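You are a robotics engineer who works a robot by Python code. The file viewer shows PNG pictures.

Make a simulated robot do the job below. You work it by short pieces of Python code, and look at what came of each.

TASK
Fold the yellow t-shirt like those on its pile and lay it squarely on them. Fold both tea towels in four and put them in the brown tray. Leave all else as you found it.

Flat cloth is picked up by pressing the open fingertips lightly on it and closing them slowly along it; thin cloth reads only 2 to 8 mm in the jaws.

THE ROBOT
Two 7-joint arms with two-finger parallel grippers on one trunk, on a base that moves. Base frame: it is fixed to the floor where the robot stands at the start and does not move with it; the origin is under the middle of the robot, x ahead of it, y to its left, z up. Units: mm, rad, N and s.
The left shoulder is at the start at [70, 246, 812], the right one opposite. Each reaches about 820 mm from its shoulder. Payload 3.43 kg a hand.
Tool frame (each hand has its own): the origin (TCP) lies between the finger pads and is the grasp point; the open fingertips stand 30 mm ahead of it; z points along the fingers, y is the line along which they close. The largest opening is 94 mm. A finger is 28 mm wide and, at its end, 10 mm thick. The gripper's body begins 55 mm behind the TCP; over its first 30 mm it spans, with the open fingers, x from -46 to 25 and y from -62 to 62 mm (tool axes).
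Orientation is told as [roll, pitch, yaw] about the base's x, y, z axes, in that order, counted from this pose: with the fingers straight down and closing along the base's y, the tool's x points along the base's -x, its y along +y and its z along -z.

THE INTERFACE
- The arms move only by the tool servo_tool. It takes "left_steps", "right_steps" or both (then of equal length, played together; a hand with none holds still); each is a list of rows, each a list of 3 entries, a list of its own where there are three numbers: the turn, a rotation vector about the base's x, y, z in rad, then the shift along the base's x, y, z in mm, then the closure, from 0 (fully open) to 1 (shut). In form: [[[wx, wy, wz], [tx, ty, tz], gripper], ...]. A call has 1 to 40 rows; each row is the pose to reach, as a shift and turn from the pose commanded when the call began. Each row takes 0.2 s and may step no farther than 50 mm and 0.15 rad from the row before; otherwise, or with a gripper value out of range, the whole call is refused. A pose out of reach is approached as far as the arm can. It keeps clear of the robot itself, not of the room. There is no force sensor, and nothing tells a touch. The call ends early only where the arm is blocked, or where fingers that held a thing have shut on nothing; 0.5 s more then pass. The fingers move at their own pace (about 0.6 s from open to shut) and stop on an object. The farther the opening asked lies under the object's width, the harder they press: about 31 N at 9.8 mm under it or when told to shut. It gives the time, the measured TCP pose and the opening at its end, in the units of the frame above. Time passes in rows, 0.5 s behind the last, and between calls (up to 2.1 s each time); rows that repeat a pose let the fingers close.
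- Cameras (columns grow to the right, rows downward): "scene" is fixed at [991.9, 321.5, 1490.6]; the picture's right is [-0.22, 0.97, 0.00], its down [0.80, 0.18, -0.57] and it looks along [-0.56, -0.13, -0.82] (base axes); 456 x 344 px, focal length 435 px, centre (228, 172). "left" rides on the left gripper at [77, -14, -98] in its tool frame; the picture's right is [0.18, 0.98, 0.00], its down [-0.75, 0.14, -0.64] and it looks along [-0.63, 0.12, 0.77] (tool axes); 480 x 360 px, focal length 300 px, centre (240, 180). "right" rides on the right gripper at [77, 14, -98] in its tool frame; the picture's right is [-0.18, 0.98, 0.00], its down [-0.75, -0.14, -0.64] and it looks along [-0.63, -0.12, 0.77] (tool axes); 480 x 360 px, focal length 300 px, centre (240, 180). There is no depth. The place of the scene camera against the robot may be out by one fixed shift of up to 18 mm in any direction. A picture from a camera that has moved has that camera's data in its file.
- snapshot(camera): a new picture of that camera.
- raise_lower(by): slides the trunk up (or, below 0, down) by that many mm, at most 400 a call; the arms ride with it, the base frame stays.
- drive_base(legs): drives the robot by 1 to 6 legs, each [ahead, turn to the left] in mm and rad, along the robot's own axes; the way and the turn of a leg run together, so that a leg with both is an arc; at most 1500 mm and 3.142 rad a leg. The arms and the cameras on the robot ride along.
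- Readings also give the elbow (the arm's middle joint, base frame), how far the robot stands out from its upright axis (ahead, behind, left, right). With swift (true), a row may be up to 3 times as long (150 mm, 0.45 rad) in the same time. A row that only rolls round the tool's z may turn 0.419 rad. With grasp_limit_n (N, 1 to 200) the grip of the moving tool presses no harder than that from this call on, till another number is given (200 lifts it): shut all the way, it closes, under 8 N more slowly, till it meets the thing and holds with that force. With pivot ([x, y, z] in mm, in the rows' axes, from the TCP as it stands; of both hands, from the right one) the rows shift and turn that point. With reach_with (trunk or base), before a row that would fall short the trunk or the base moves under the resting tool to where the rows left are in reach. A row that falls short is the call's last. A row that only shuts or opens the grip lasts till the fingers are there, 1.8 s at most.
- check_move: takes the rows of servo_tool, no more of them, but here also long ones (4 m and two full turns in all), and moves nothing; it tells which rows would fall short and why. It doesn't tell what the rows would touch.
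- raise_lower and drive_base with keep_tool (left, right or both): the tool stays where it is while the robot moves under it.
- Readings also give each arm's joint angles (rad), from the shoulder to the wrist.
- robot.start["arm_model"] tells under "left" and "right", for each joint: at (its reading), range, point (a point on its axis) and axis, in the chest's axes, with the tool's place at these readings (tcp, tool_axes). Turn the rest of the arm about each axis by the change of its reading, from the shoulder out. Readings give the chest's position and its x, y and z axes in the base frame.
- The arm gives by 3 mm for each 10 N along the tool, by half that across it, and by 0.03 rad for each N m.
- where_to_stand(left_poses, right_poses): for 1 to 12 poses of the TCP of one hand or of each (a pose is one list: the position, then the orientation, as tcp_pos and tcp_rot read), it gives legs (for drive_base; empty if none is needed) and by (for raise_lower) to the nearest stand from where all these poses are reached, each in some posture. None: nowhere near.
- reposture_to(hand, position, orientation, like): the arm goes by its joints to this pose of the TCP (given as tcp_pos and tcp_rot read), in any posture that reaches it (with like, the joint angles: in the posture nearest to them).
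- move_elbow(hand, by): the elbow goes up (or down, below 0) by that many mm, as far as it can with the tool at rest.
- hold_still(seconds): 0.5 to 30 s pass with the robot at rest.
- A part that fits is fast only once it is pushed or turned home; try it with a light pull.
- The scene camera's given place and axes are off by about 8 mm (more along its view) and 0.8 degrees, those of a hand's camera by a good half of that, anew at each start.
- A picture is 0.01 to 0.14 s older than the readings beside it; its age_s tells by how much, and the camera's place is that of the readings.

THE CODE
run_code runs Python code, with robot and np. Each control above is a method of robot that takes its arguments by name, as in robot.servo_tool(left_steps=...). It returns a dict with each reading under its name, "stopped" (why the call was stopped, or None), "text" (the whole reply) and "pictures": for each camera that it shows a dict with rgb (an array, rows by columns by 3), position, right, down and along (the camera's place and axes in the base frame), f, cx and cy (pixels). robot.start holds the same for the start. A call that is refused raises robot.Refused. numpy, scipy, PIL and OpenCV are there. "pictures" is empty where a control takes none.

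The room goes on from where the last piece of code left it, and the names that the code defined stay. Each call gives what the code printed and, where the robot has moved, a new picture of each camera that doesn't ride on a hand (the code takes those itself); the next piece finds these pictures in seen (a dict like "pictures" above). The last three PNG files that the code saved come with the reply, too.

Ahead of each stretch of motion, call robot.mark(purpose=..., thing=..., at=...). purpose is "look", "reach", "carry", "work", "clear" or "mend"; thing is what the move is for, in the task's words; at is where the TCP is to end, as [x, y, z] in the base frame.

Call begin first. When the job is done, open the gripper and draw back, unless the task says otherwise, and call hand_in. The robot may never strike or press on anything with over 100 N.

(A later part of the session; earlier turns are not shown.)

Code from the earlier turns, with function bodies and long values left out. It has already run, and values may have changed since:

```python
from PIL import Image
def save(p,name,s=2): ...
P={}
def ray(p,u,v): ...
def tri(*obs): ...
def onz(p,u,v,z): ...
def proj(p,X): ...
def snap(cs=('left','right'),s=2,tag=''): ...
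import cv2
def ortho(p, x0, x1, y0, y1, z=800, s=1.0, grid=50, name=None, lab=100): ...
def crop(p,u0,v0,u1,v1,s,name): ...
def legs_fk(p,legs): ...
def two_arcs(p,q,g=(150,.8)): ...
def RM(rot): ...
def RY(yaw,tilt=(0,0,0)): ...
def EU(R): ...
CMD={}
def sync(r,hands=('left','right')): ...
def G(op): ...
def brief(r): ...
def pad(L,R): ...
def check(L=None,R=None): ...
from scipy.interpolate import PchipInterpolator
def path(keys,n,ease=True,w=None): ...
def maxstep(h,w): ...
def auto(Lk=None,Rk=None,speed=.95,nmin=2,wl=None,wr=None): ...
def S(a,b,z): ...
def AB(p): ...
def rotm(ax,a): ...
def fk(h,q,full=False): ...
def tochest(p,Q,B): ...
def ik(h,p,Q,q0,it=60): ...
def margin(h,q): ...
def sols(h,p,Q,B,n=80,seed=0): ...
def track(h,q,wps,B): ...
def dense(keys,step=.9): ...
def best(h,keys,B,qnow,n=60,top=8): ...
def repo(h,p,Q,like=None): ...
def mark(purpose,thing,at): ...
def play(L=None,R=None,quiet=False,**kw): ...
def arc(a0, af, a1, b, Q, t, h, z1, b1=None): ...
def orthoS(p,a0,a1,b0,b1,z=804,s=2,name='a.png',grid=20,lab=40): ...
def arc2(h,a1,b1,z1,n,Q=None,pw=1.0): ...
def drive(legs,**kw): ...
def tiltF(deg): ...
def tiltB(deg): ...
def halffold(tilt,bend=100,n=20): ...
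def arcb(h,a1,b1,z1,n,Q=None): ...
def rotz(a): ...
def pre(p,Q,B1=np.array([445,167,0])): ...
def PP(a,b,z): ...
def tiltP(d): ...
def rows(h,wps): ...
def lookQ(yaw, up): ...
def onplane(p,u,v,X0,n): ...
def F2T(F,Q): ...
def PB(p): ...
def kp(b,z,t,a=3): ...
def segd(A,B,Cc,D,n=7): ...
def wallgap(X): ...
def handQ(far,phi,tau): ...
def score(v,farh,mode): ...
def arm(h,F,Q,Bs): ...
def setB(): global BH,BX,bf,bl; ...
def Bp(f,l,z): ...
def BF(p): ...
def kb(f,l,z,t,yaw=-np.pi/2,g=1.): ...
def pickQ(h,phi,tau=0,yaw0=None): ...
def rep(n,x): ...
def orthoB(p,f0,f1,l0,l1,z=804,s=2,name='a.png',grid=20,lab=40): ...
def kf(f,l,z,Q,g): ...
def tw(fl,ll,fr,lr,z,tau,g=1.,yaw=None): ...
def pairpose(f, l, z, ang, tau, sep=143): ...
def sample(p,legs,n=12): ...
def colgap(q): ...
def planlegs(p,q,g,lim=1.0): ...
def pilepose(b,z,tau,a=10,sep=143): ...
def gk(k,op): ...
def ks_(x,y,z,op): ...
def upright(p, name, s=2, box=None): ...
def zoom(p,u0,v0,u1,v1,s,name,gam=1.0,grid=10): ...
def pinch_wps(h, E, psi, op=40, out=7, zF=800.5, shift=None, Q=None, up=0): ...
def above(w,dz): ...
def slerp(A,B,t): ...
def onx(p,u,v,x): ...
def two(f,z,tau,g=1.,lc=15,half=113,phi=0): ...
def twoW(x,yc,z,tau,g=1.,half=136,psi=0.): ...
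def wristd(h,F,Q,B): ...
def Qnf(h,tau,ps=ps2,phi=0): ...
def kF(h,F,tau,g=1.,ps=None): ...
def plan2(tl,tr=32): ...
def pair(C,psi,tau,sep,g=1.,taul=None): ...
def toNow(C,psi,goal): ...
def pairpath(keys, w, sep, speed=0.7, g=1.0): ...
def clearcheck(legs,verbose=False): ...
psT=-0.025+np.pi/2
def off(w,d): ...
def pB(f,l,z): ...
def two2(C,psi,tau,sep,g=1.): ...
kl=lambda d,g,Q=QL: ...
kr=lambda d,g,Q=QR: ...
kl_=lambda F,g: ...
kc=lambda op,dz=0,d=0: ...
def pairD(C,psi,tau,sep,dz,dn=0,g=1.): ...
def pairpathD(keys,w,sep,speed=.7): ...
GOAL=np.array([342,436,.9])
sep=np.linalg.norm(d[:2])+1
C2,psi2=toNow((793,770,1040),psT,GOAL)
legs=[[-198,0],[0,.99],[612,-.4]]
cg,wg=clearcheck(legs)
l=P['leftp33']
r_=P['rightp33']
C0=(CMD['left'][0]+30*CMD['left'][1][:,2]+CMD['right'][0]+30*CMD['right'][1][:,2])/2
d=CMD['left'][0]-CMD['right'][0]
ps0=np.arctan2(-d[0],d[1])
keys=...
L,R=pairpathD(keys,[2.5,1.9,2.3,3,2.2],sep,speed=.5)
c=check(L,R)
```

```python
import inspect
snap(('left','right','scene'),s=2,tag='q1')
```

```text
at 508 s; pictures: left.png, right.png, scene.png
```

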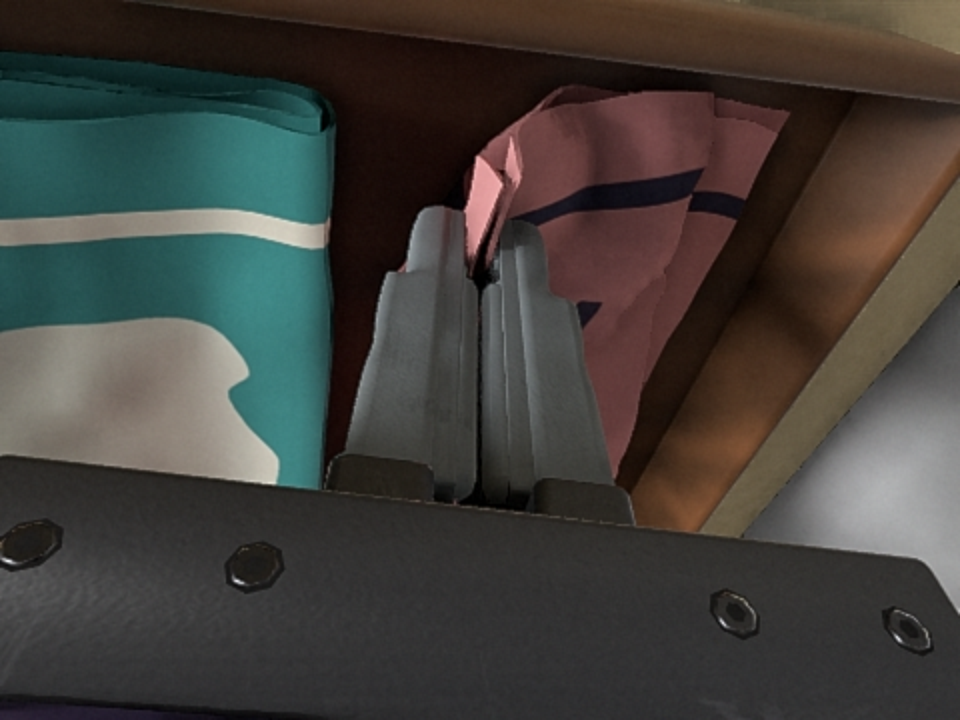

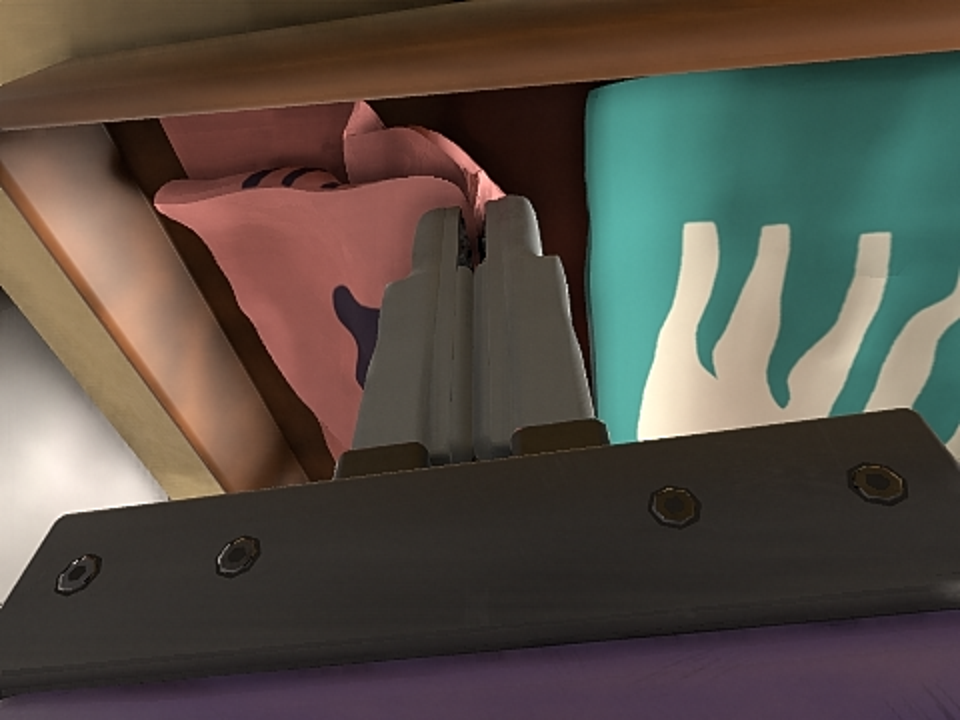

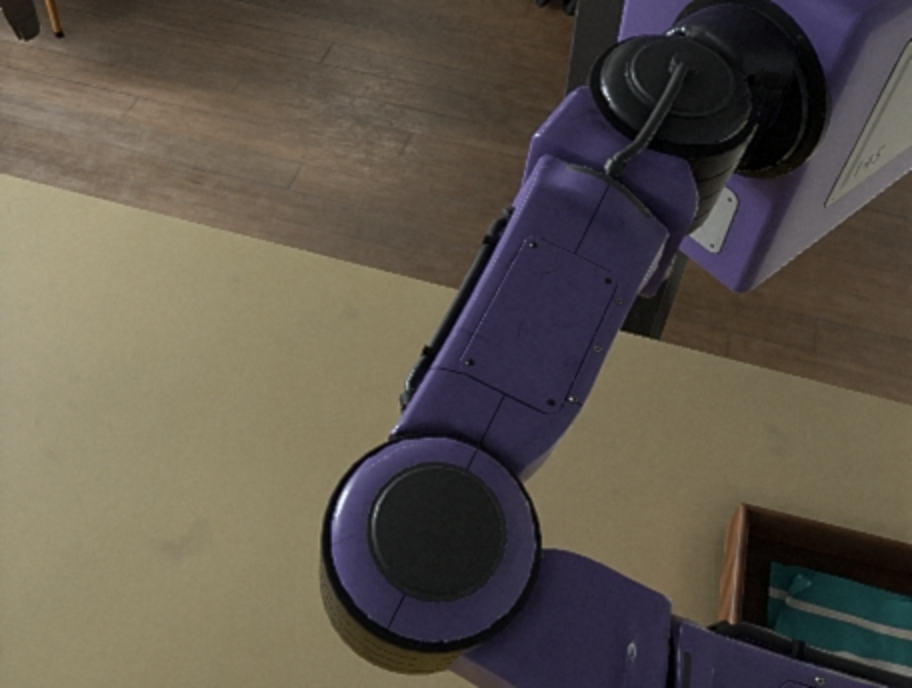

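```python
a=ortho(P['leftq1'],640,940,560,860,z=818,s=2.4,grid=20,lab=40)
b=ortho(P['rightq1'],640,940,560,860,z=818,s=2.4,grid=20,lab=40)
Image.fromarray(np.hstack([a,b])).save('o.png')
zoom(P['rightq1'],40,20,320,240,4,'z1.png',gam=.7)
zoom(P['leftq1'],150,20,430,260,4,'z2.png',gam=.7)
print(P['leftq1']['position'],P['rightq1']['position'])
```

```text
[629.4 634.8 950.8] [948.2 615.8 953.6]
at 508 s; pictures: o.png, z1.png, z2.png
```

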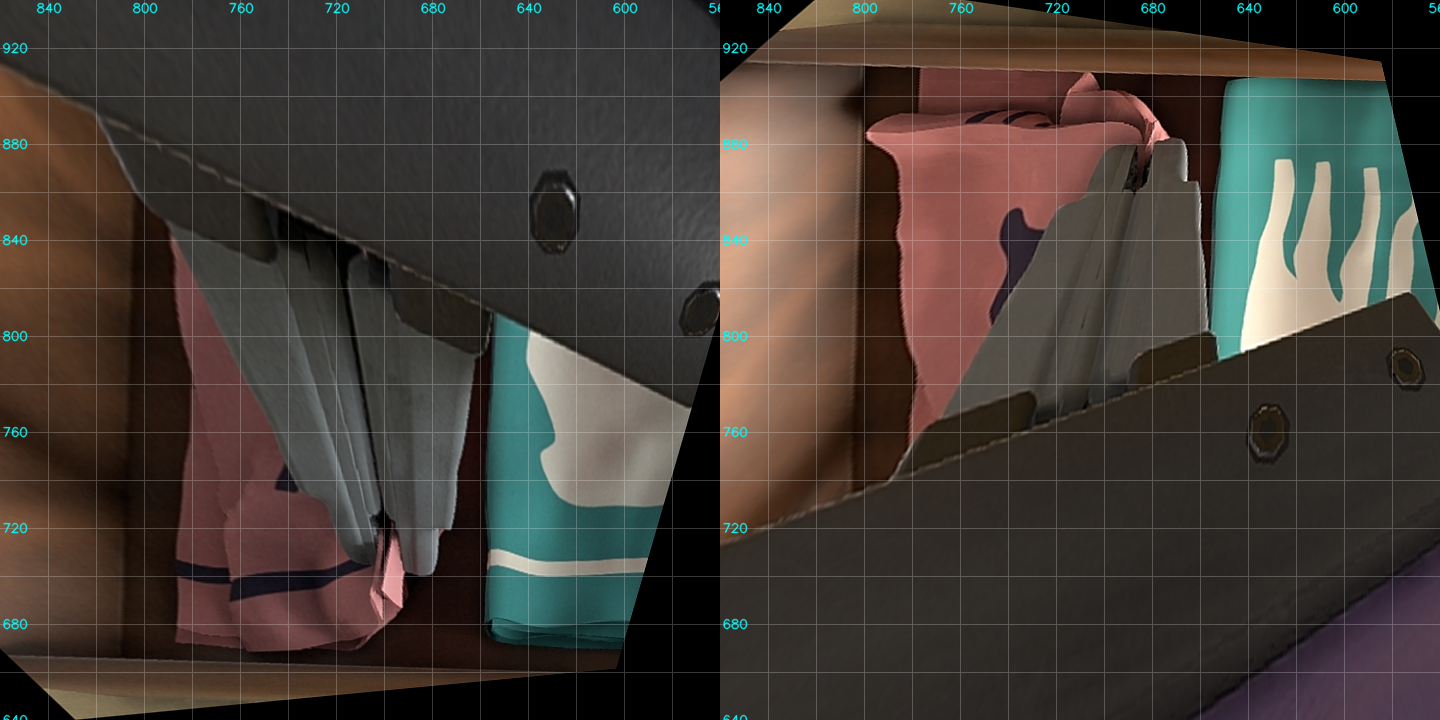

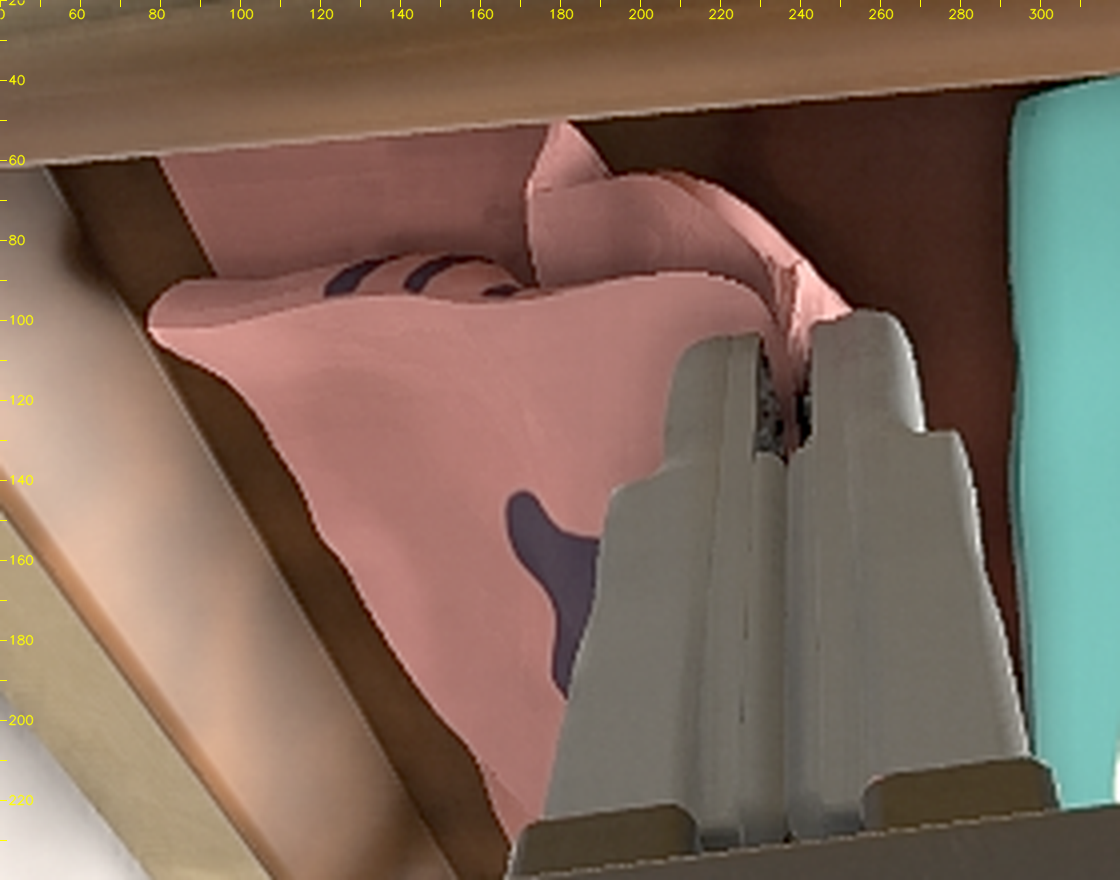

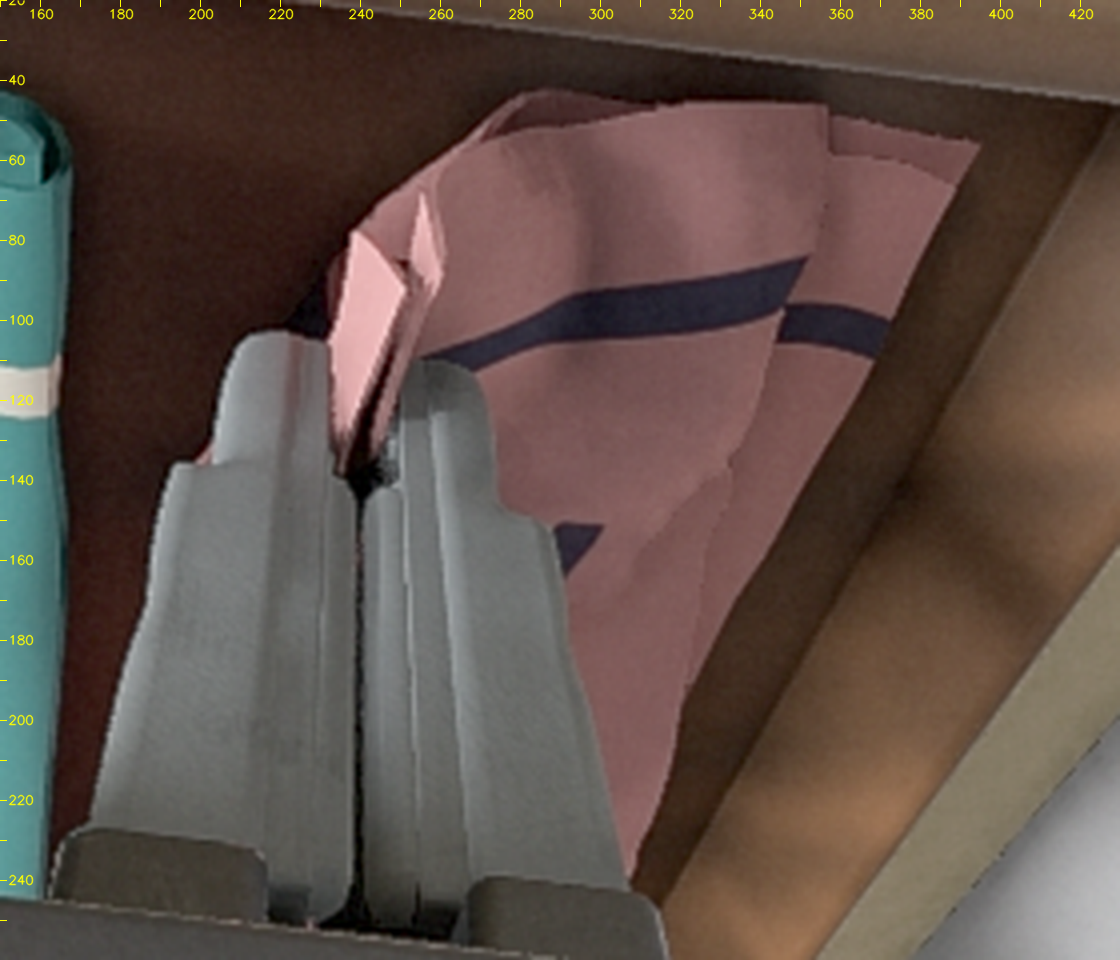

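```python
ks=[k for k in P if k.startswith('rightp')]
print(ks[-10:])
def mont(keys,name,cols=3,gam=.75):
    ims=[]
    for k in keys:
        im=((P[k]['rgb']/255.)**gam*255).astype('u1').copy()
        cv2.putText(im,k+' '+str(np.round(P[k]['position']).astype(int)),(4,350),0,.5,(255,255,0),1,cv2.LINE_AA);ims.append(im)
    while len(ims)%cols: ims.append(np.zeros_like(ims[0]))
    Image.fromarray(np.vstack([np.hstack(ims[i:i+cols]) for i in range(0,len(ims),cols)])).save(name)
mont(ks[-9:],'m1.png')
kl=[k for k in P if k.startswith('leftp')]
mont(kl[-9:],'m2.png')
```

```text
['rightp20', 'rightp22', 'rightp23', 'rightp24', 'rightp25', 'rightp27', 'rightp31', 'rightp32', 'rightp33', 'rightp34']
at 508 s; pictures: m1.png, m2.png
```

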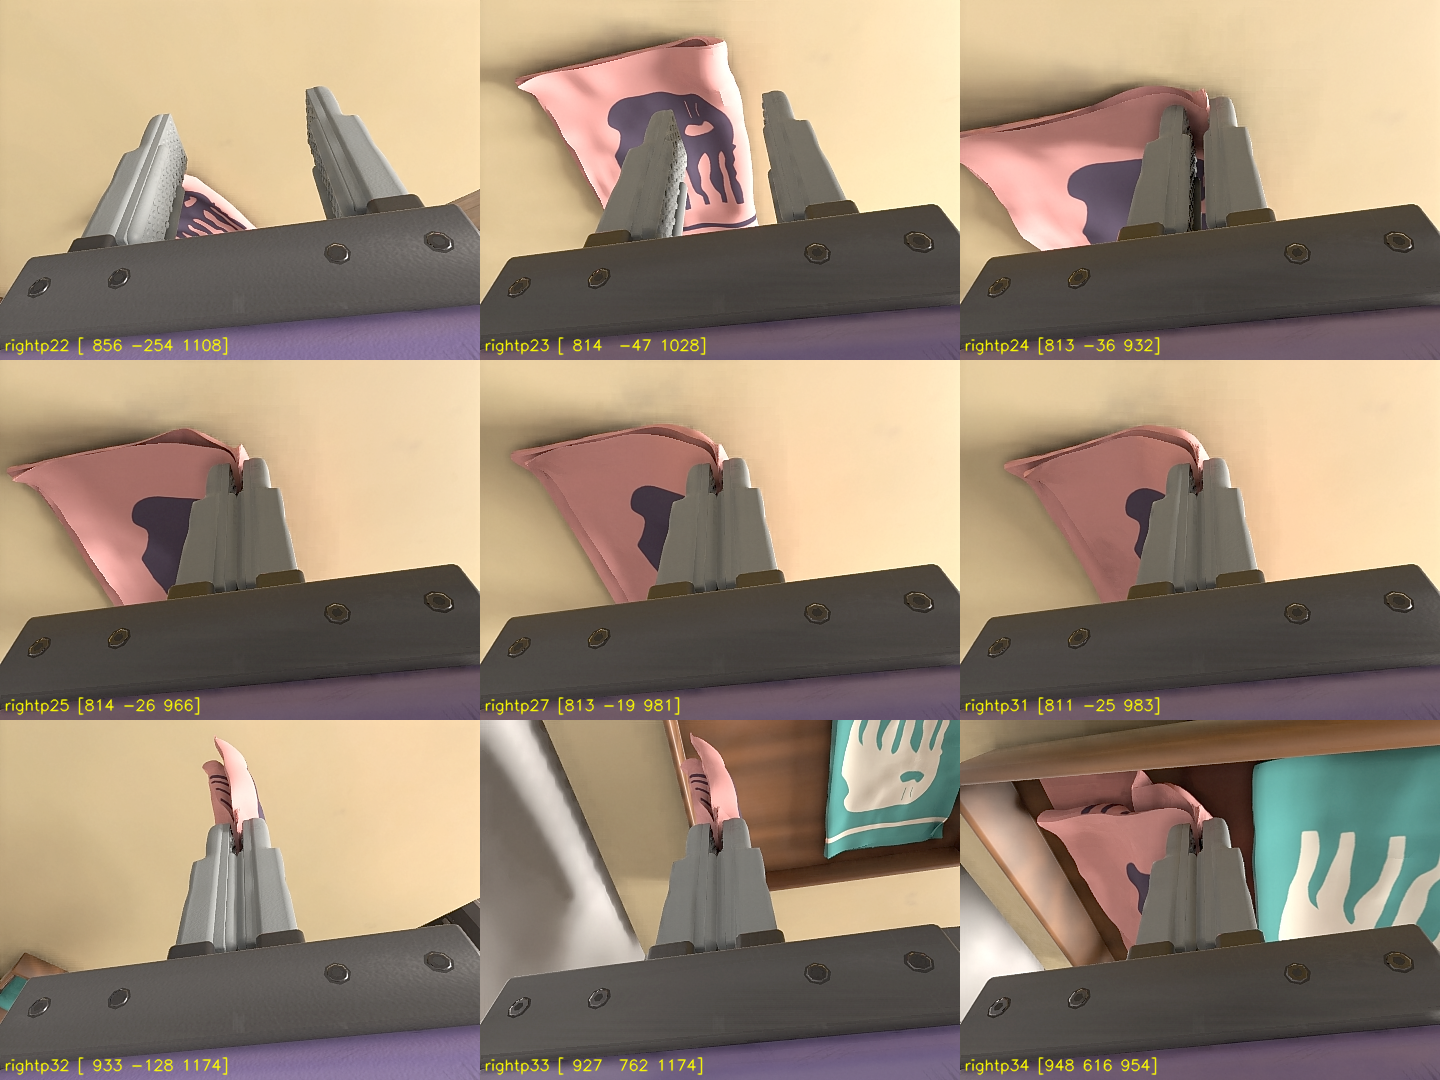

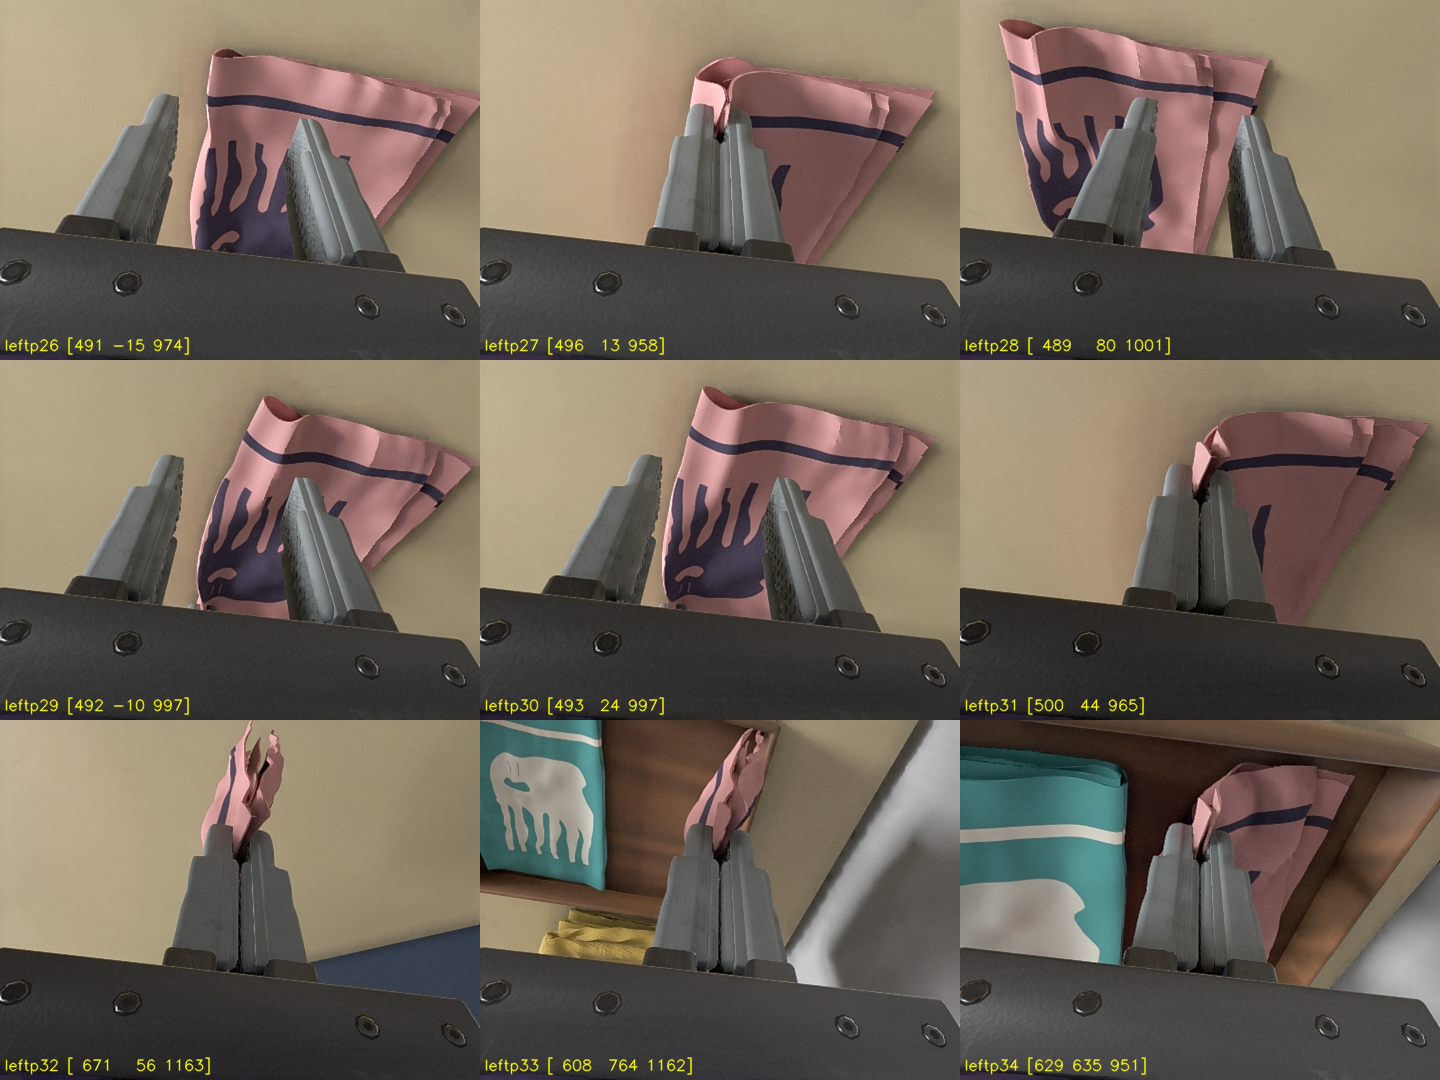

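```python
zoom(P['rightp33'],160,0,320,150,6,'z1.png',gam=.8)
zoom(P['leftp33'],180,0,340,150,6,'z2.png',gam=.8)
def tcp_from_cam(p,h):
    loc={'left':([77,-14,-98],[0.18,0.98,0.0],[-0.75,0.14,-0.64],[-0.63,0.12,0.77]),'right':([77,14,-98],[-0.18,0.98,0.0],[-0.75,-0.14,-0.64],[-0.63,-0.12,0.77])}[h]
    A=np.array(loc[1:]).T;B=np.array([p['right'],p['down'],p['along']]).T
    Q=B@np.linalg.inv(A);T=p['position']-Q@np.array(loc[0]);return T,T+30*Q[:,2]
for h in ['left','right']:
    print(h,np.round(tcp_from_cam(P[h+'p33'],h)))
Fz=tcp_from_cam(P['rightp33'],'right')[1][2]
for d in [110,125,140,155]:
    print(d,np.round(onz(P['rightp33'],213,13,Fz-d)),np.round(onz(P['rightp33'],203,42,Fz-d)), np.round(onz(P['leftp33'],273,9,Fz-d)),np.round(onz(P['leftp33'],284,12,Fz-d)))
```

```text
left [[ 686.  777. 1065.]
 [ 686.  777. 1035.]]
right [[ 850.  776. 1076.]
 [ 850.  776. 1046.]]
110 [886. 789. 936.] [869. 801. 936.] [645. 793. 936.] [645. 800. 936.]
125 [884. 790. 921.] [865. 803. 921.] [647. 795. 921.] [648. 803. 921.]
140 [881. 792. 906.] [862. 805. 906.] [650. 797. 906.] [650. 805. 906.]
155 [879. 793. 891.] [858. 808. 891.] [652. 799. 891.] [653. 808. 891.]
at 508 s; pictures: z1.png, z2.png
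```

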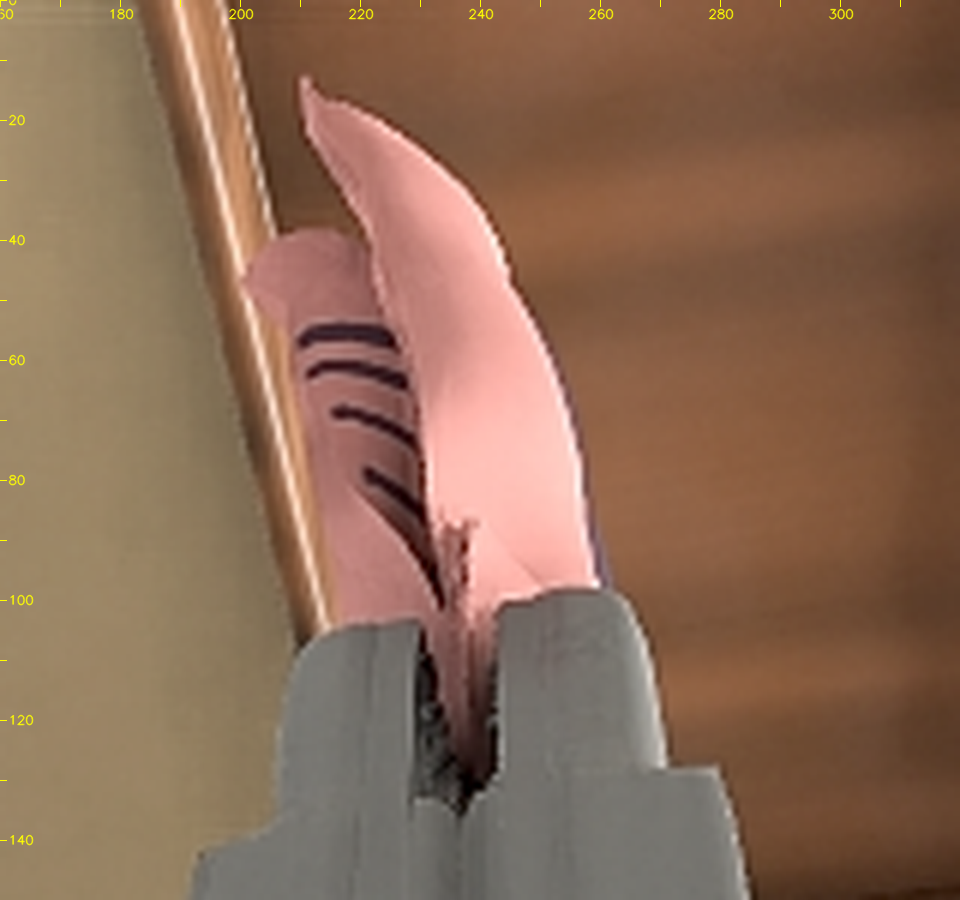

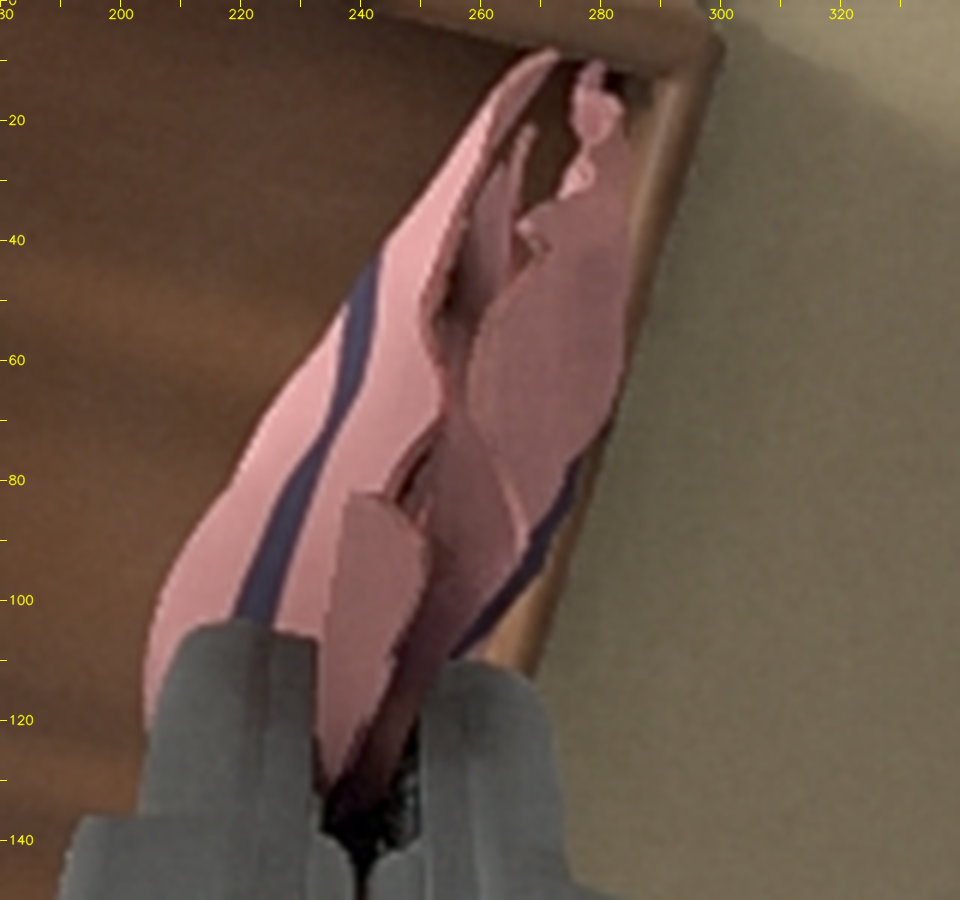

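```python
def pd(C,tau,op,dz=2,dn=10,s=None): return pairD(C,psT,tau,sep if s is None else s,dz,dn,G(op))
W=[pd((791,680,837),20,5),pd((791,678,838),21,20),pd((791,677,839),22,22),pd((791,675,840),22,22)]
W[0]=pairD((791,680,837),psT,20,sep,2,10,1.)
L=[w[0] for w in W];R=[w[1] for w in W]
keys=[((791,675,840),22,22),((791,660,856),24,22),((791,640,890),24,30),((791,632,960),20,80)]
K=np.array([[*k[0],k[1],k[2]] for k in keys],float);t=np.array([0,.25,.55,1]);f=PchipInterpolator(t,K)
for s in np.linspace(0,1,9)[1:]:
    v=f(s);a,b=pd(v[:3],v[3],v[4]);L.append(a);R.append(b)
print(maxstep('left',L),maxstep('right',R))
c=check(L,R)
if 'short' not in c['text']:
    mark('clear','pink tea towel',R[-1][0])
    r=play(L,R)
    snap(('left','right'),tag='q2')
    a=ortho(P['leftq2'],640,940,560,860,z=822,s=2.4,grid=20,lab=40)
    b=ortho(P['rightq2'],640,940,560,860,z=822,s=2.4,grid=20,lab=40)
    Image.fromarray(np.hstack([a,b])).save('o.png')
```

```text
0.4411225059240844 0.4411225059240844
every row is in reach
left [707.6, 627.8, 987.6] [0.353, 0.0, -0.028] op 80.2 q [1.644, -0.393, 1.66, 1.237, -0.913, -2.379, 1.531] el [434.0, 759.0, 1138.0]
right [873.2, 614.3, 989.6] [-0.347, -0.002, 3.114] op 80.2 q [1.611, 1.45, 1.681, 2.049, -1.005, -1.618, -1.107] el [826.0, 220.0, 1123.0]
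t 511.2 base [321.5, 438.6, 0.918] chest z 1116.7 stopped None
at 511 s; pictures: scene, left.png, right.png, o.png
```

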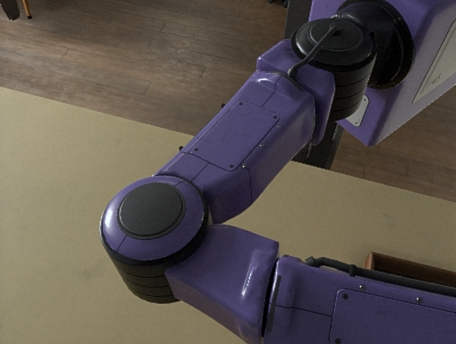

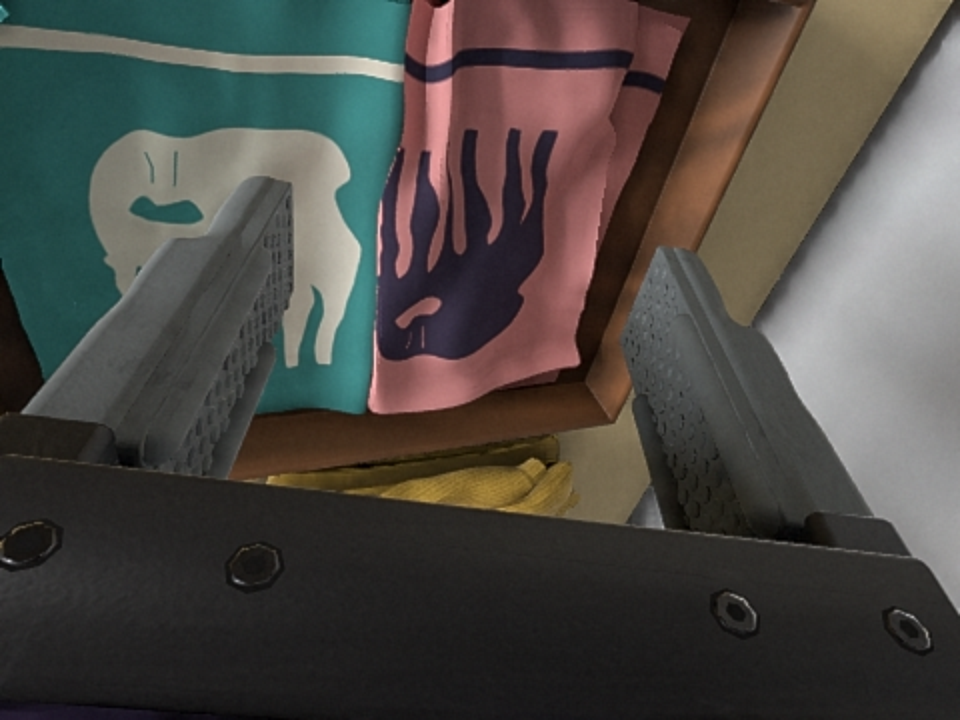

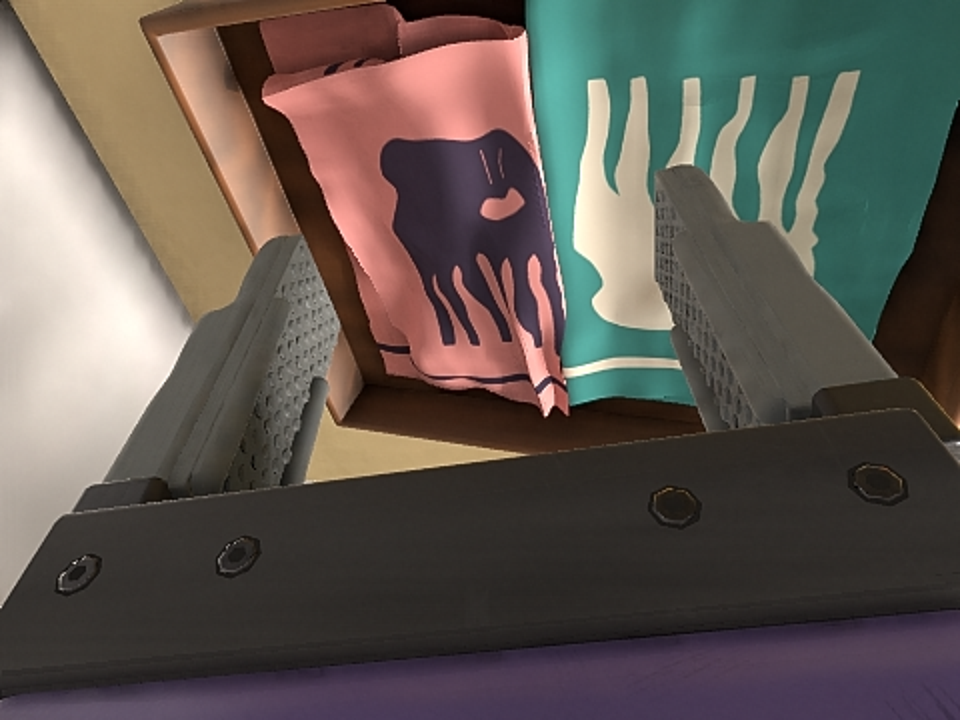

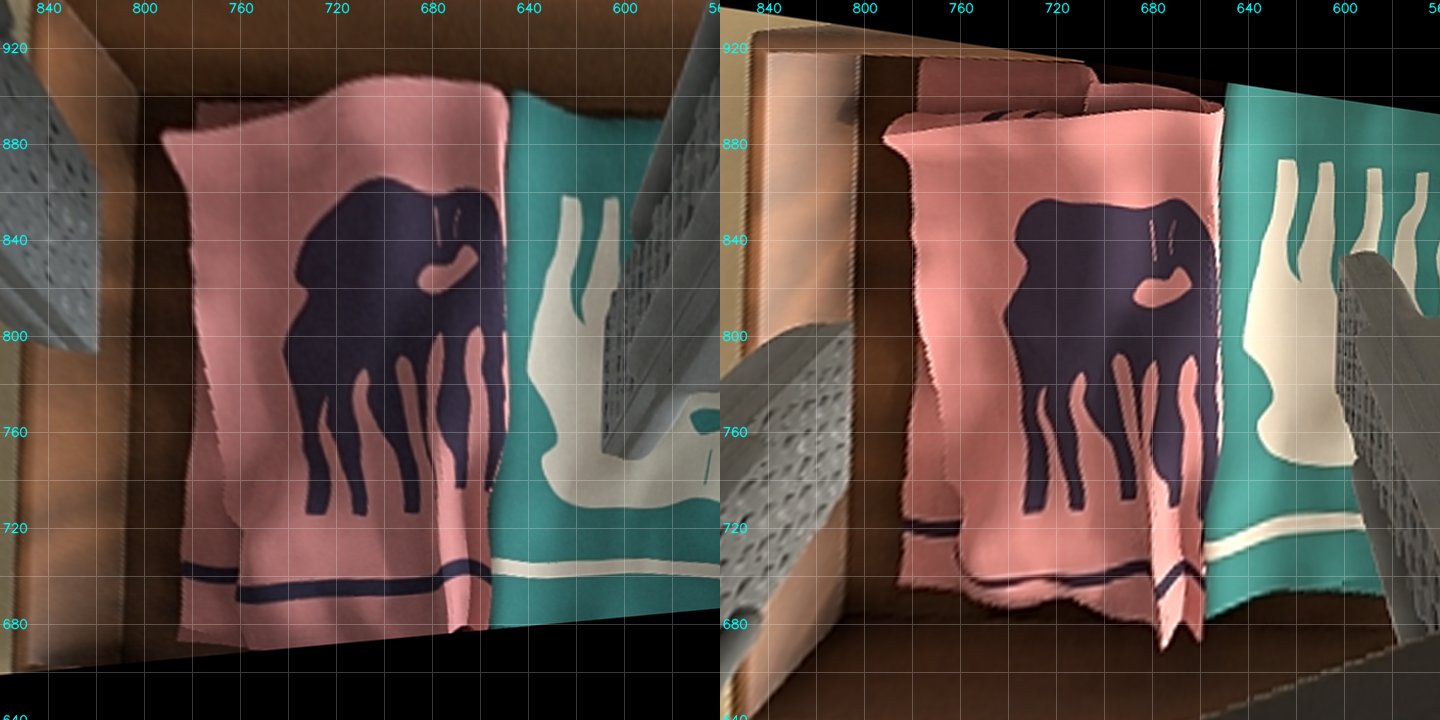

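```python
zoom(P['leftq2'],170,0,370,220,5,'z1.png',gam=.8)
zoom(P['rightq2'],110,0,310,220,5,'z2.png',gam=.9)
print(P['leftq2']['position'],P['rightq2']['position'])
```

```text
[ 630.1  583.4 1074.6] [ 948.8  565.2 1076.3]
at 511 s; pictures: z1.png, z2.png
```

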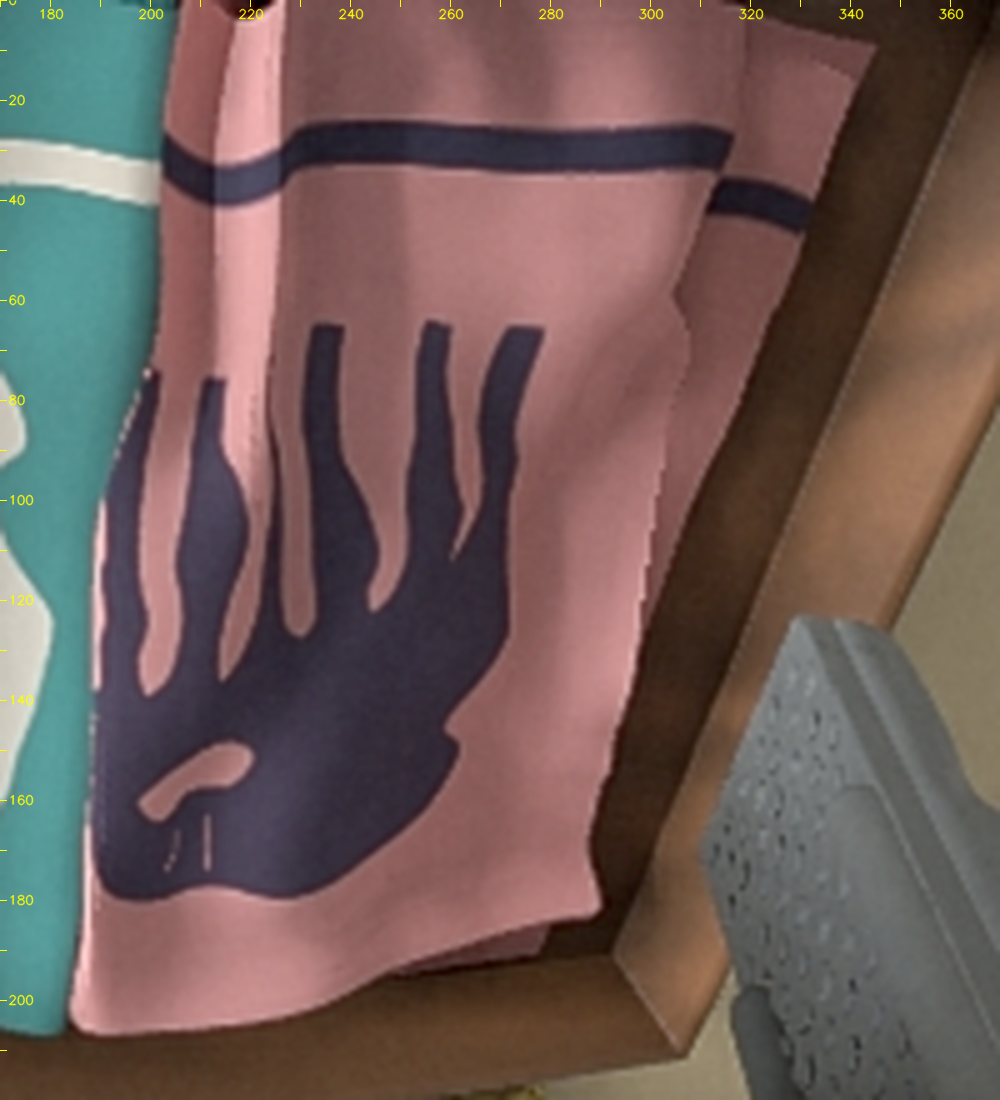

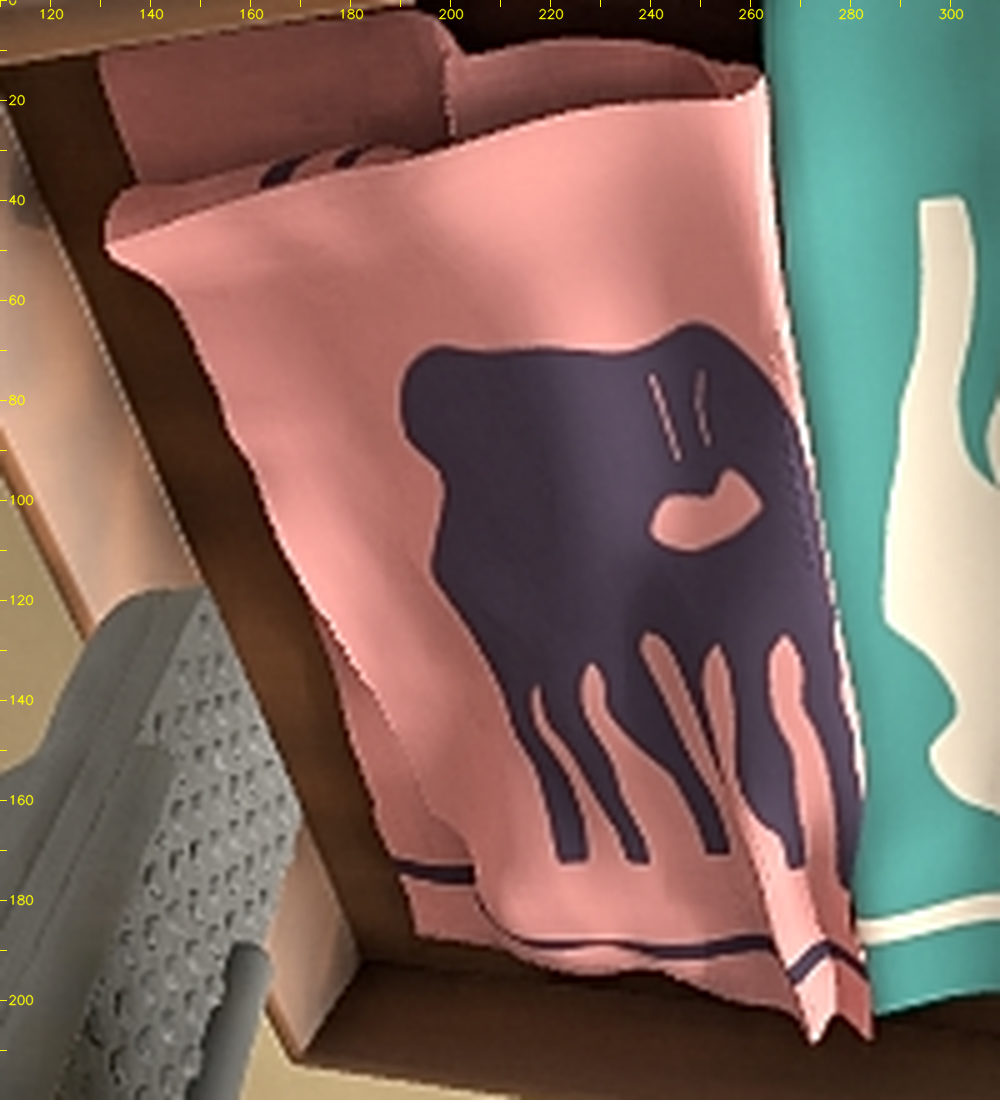

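```python
l,r_=P['leftq2'],P['rightq2']
pts={'leg1':((275,65.5),(224,172)),'leg2':((257.5,64.5),(237,172)),'leg3':((235.5,65),(253,171)),'leg5':((212.5,75.5),(269,173)),
'crotch1':((260.5,111),(217,137)),'crotch2':((244.5,122),(228,133)),'crotch3':((230,127),(240,126.5)),'crotch4':((214,136),(253,129)),'crotch5':((199.5,139),(267,127)),
'lineA_far':((211,174),(240,75)),'lineA_near':((211,163),(245.5,92)),'farcorner':((290,182),(131,49)),'farfold':((185,204),(262,16)),
'stripe top edge':((314,31),(207,182)),'stripe2 edge':((331,43),(189,174)),'stripe valley':((213,38),(275,190)),'stripe ridge':((227,32),(268,195)),'stripe fold':((202,30),(283,195)),
'corner3':((345,9),(193,187)),'trayfloor far-left':((292,191),(109,13))}
for k,(a,b) in pts.items(): print(k,tri((l,*a),(r_,*b)))
```

```text
leg1 (array([726.4, 729.9, 820.7]), [0.9, 0.9])
leg2 (array([726.5, 712.4, 819.3]), [1.1, 1.1])
leg3 (array([728.2, 691.3, 817.7]), [1.3, 1.3])
leg5 (array([734.5, 667.3, 827. ]), [1.4, 1.4])
crotch1 (array([776.3, 726.9, 817.6]), [0.7, 0.7])
crotch2 (array([785.5, 708.1, 823.2]), [0.8, 0.8])
crotch3 (array([792.2, 693.4, 820.9]), [0.5, 0.5])
crotch4 (array([795.5, 673.9, 831.1]), [1.2, 1.2])
crotch5 (array([797.8, 658.7, 831.3]), [1.0, 1.0])
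lineA_far (array([850.2, 677.4, 826.5]), [1.1, 1.1])
lineA_near (array([833.6, 675.5, 826.9]), [1.0, 1.0])
farcorner (array([883.3, 792.5, 821.9]), [0.4, 0.4])
farfold (array([895.2, 649.3, 824.7]), [0.7, 0.7])
stripe top edge (array([696.3, 769.4, 809.6]), [0.6, 0.6])
stripe2 edge (array([706.9, 795.9, 807.1]), [0.9, 0.9])
stripe valley (array([704.5, 665.7, 823. ]), [1.3, 1.3])
stripe ridge (array([698.1, 675.3, 826.3]), [0.7, 0.7])
stripe fold (array([698.6, 655.8, 824.4]), [1.6, 1.6])
corner3 (array([676.4, 803.1, 801.6]), [0.8, 0.8])
trayfloor far-left (array([915.6, 812.6, 808.8]), [0.5, 0.5])
at 511 s; pictures: none, as the robot has not moved
```

```python
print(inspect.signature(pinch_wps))
Qv=Qnf('left',0,psT)
print(np.round(Qv,3))
def lF(x,y,z,op): return (F2T(np.array([x,y,z],float),Qv),Qv,G(op))
op0=46;ypin=659
yc=ypin+5+op0/2
L,_=auto([lF(704,672,900,55),lF(703,yc,848,op0)],None,speed=.7,wl=[1,.8])
c=check(L)
if 'short' not in c['text']:
    mark('mend','pink tea towel',L[-1][0])
    r=play(L)
    snap(('left','right'),tag='q3')
    a=ortho(P['leftq3'],650,800,620,830,z=822,s=4,grid=10,lab=20)
    Image.fromarray(a).save('o.png')
```

```text
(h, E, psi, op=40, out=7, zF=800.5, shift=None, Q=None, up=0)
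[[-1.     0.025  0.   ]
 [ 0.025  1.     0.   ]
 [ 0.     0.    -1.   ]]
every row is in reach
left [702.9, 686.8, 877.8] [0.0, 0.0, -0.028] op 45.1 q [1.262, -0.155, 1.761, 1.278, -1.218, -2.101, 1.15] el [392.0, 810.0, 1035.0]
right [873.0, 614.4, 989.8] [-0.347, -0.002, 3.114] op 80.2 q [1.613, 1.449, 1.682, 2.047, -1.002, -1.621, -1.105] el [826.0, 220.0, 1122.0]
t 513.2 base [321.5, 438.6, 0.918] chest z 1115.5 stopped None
at 513 s; pictures: scene, left.png, right.png, o.png
```

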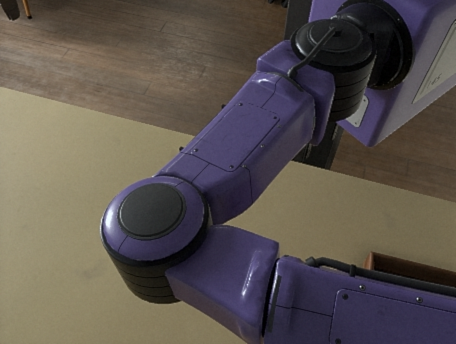

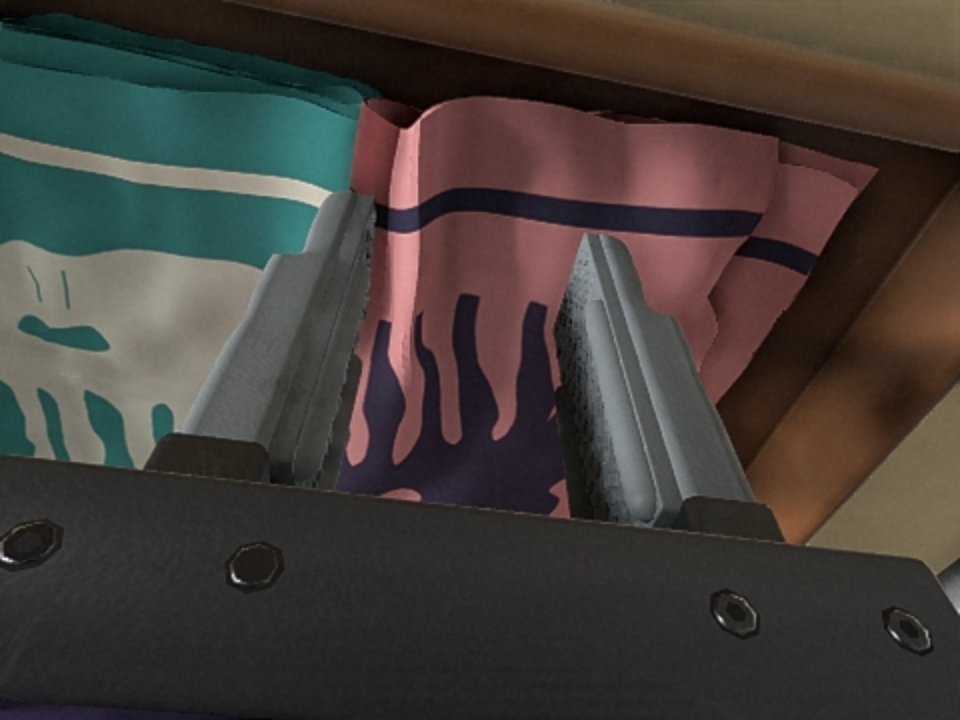

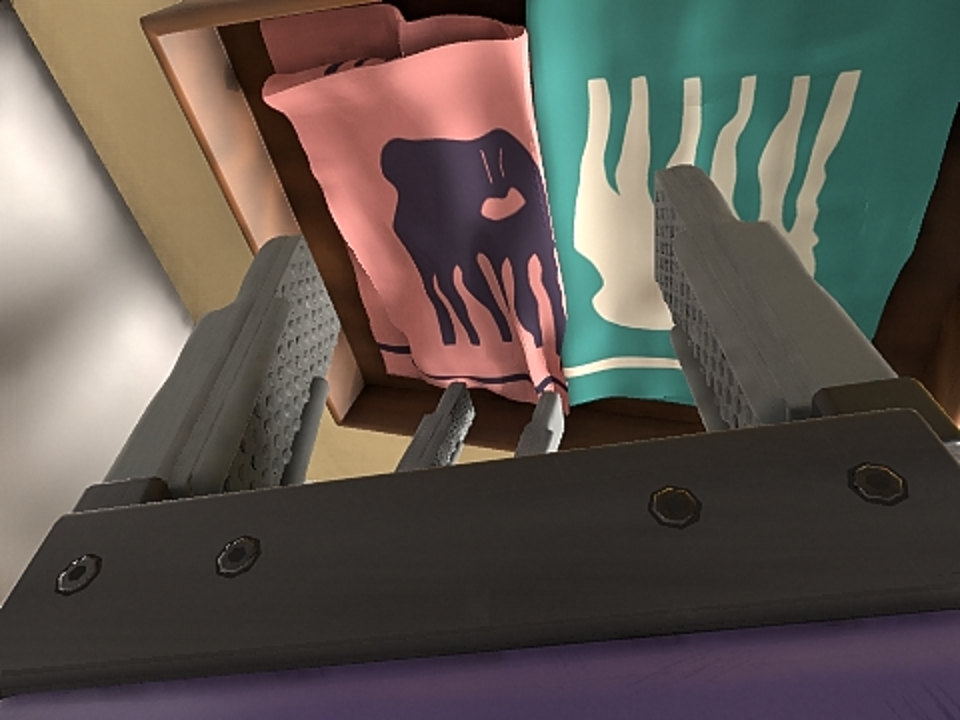

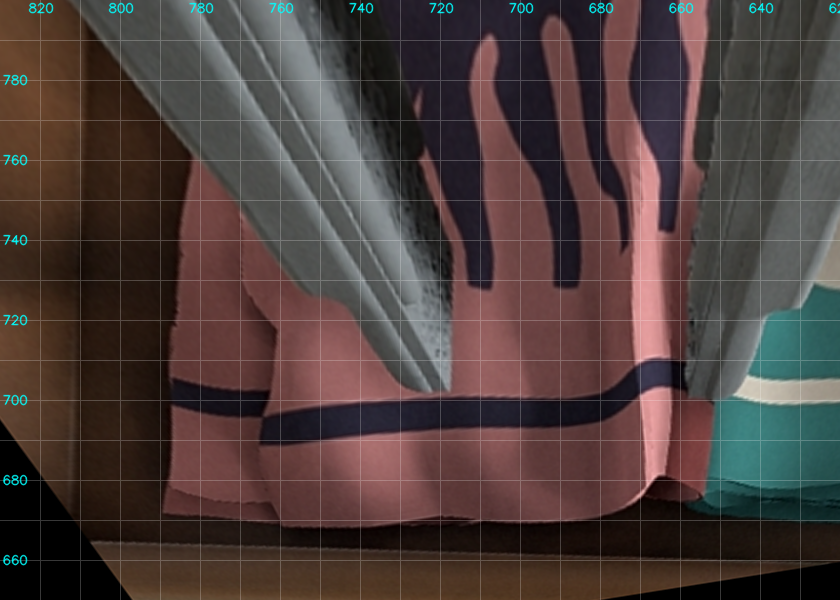

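```python
zoom(P['leftq3'],150,30,290,200,7,'z1.png',gam=.75)
zoom(P['rightq2'],240,140,300,220,12,'z2.png',gam=.9)
print(P['leftq3']['position'])
```

```text
[626.2 675.2 975.9]
at 513 s; pictures: z1.png, z2.png
```

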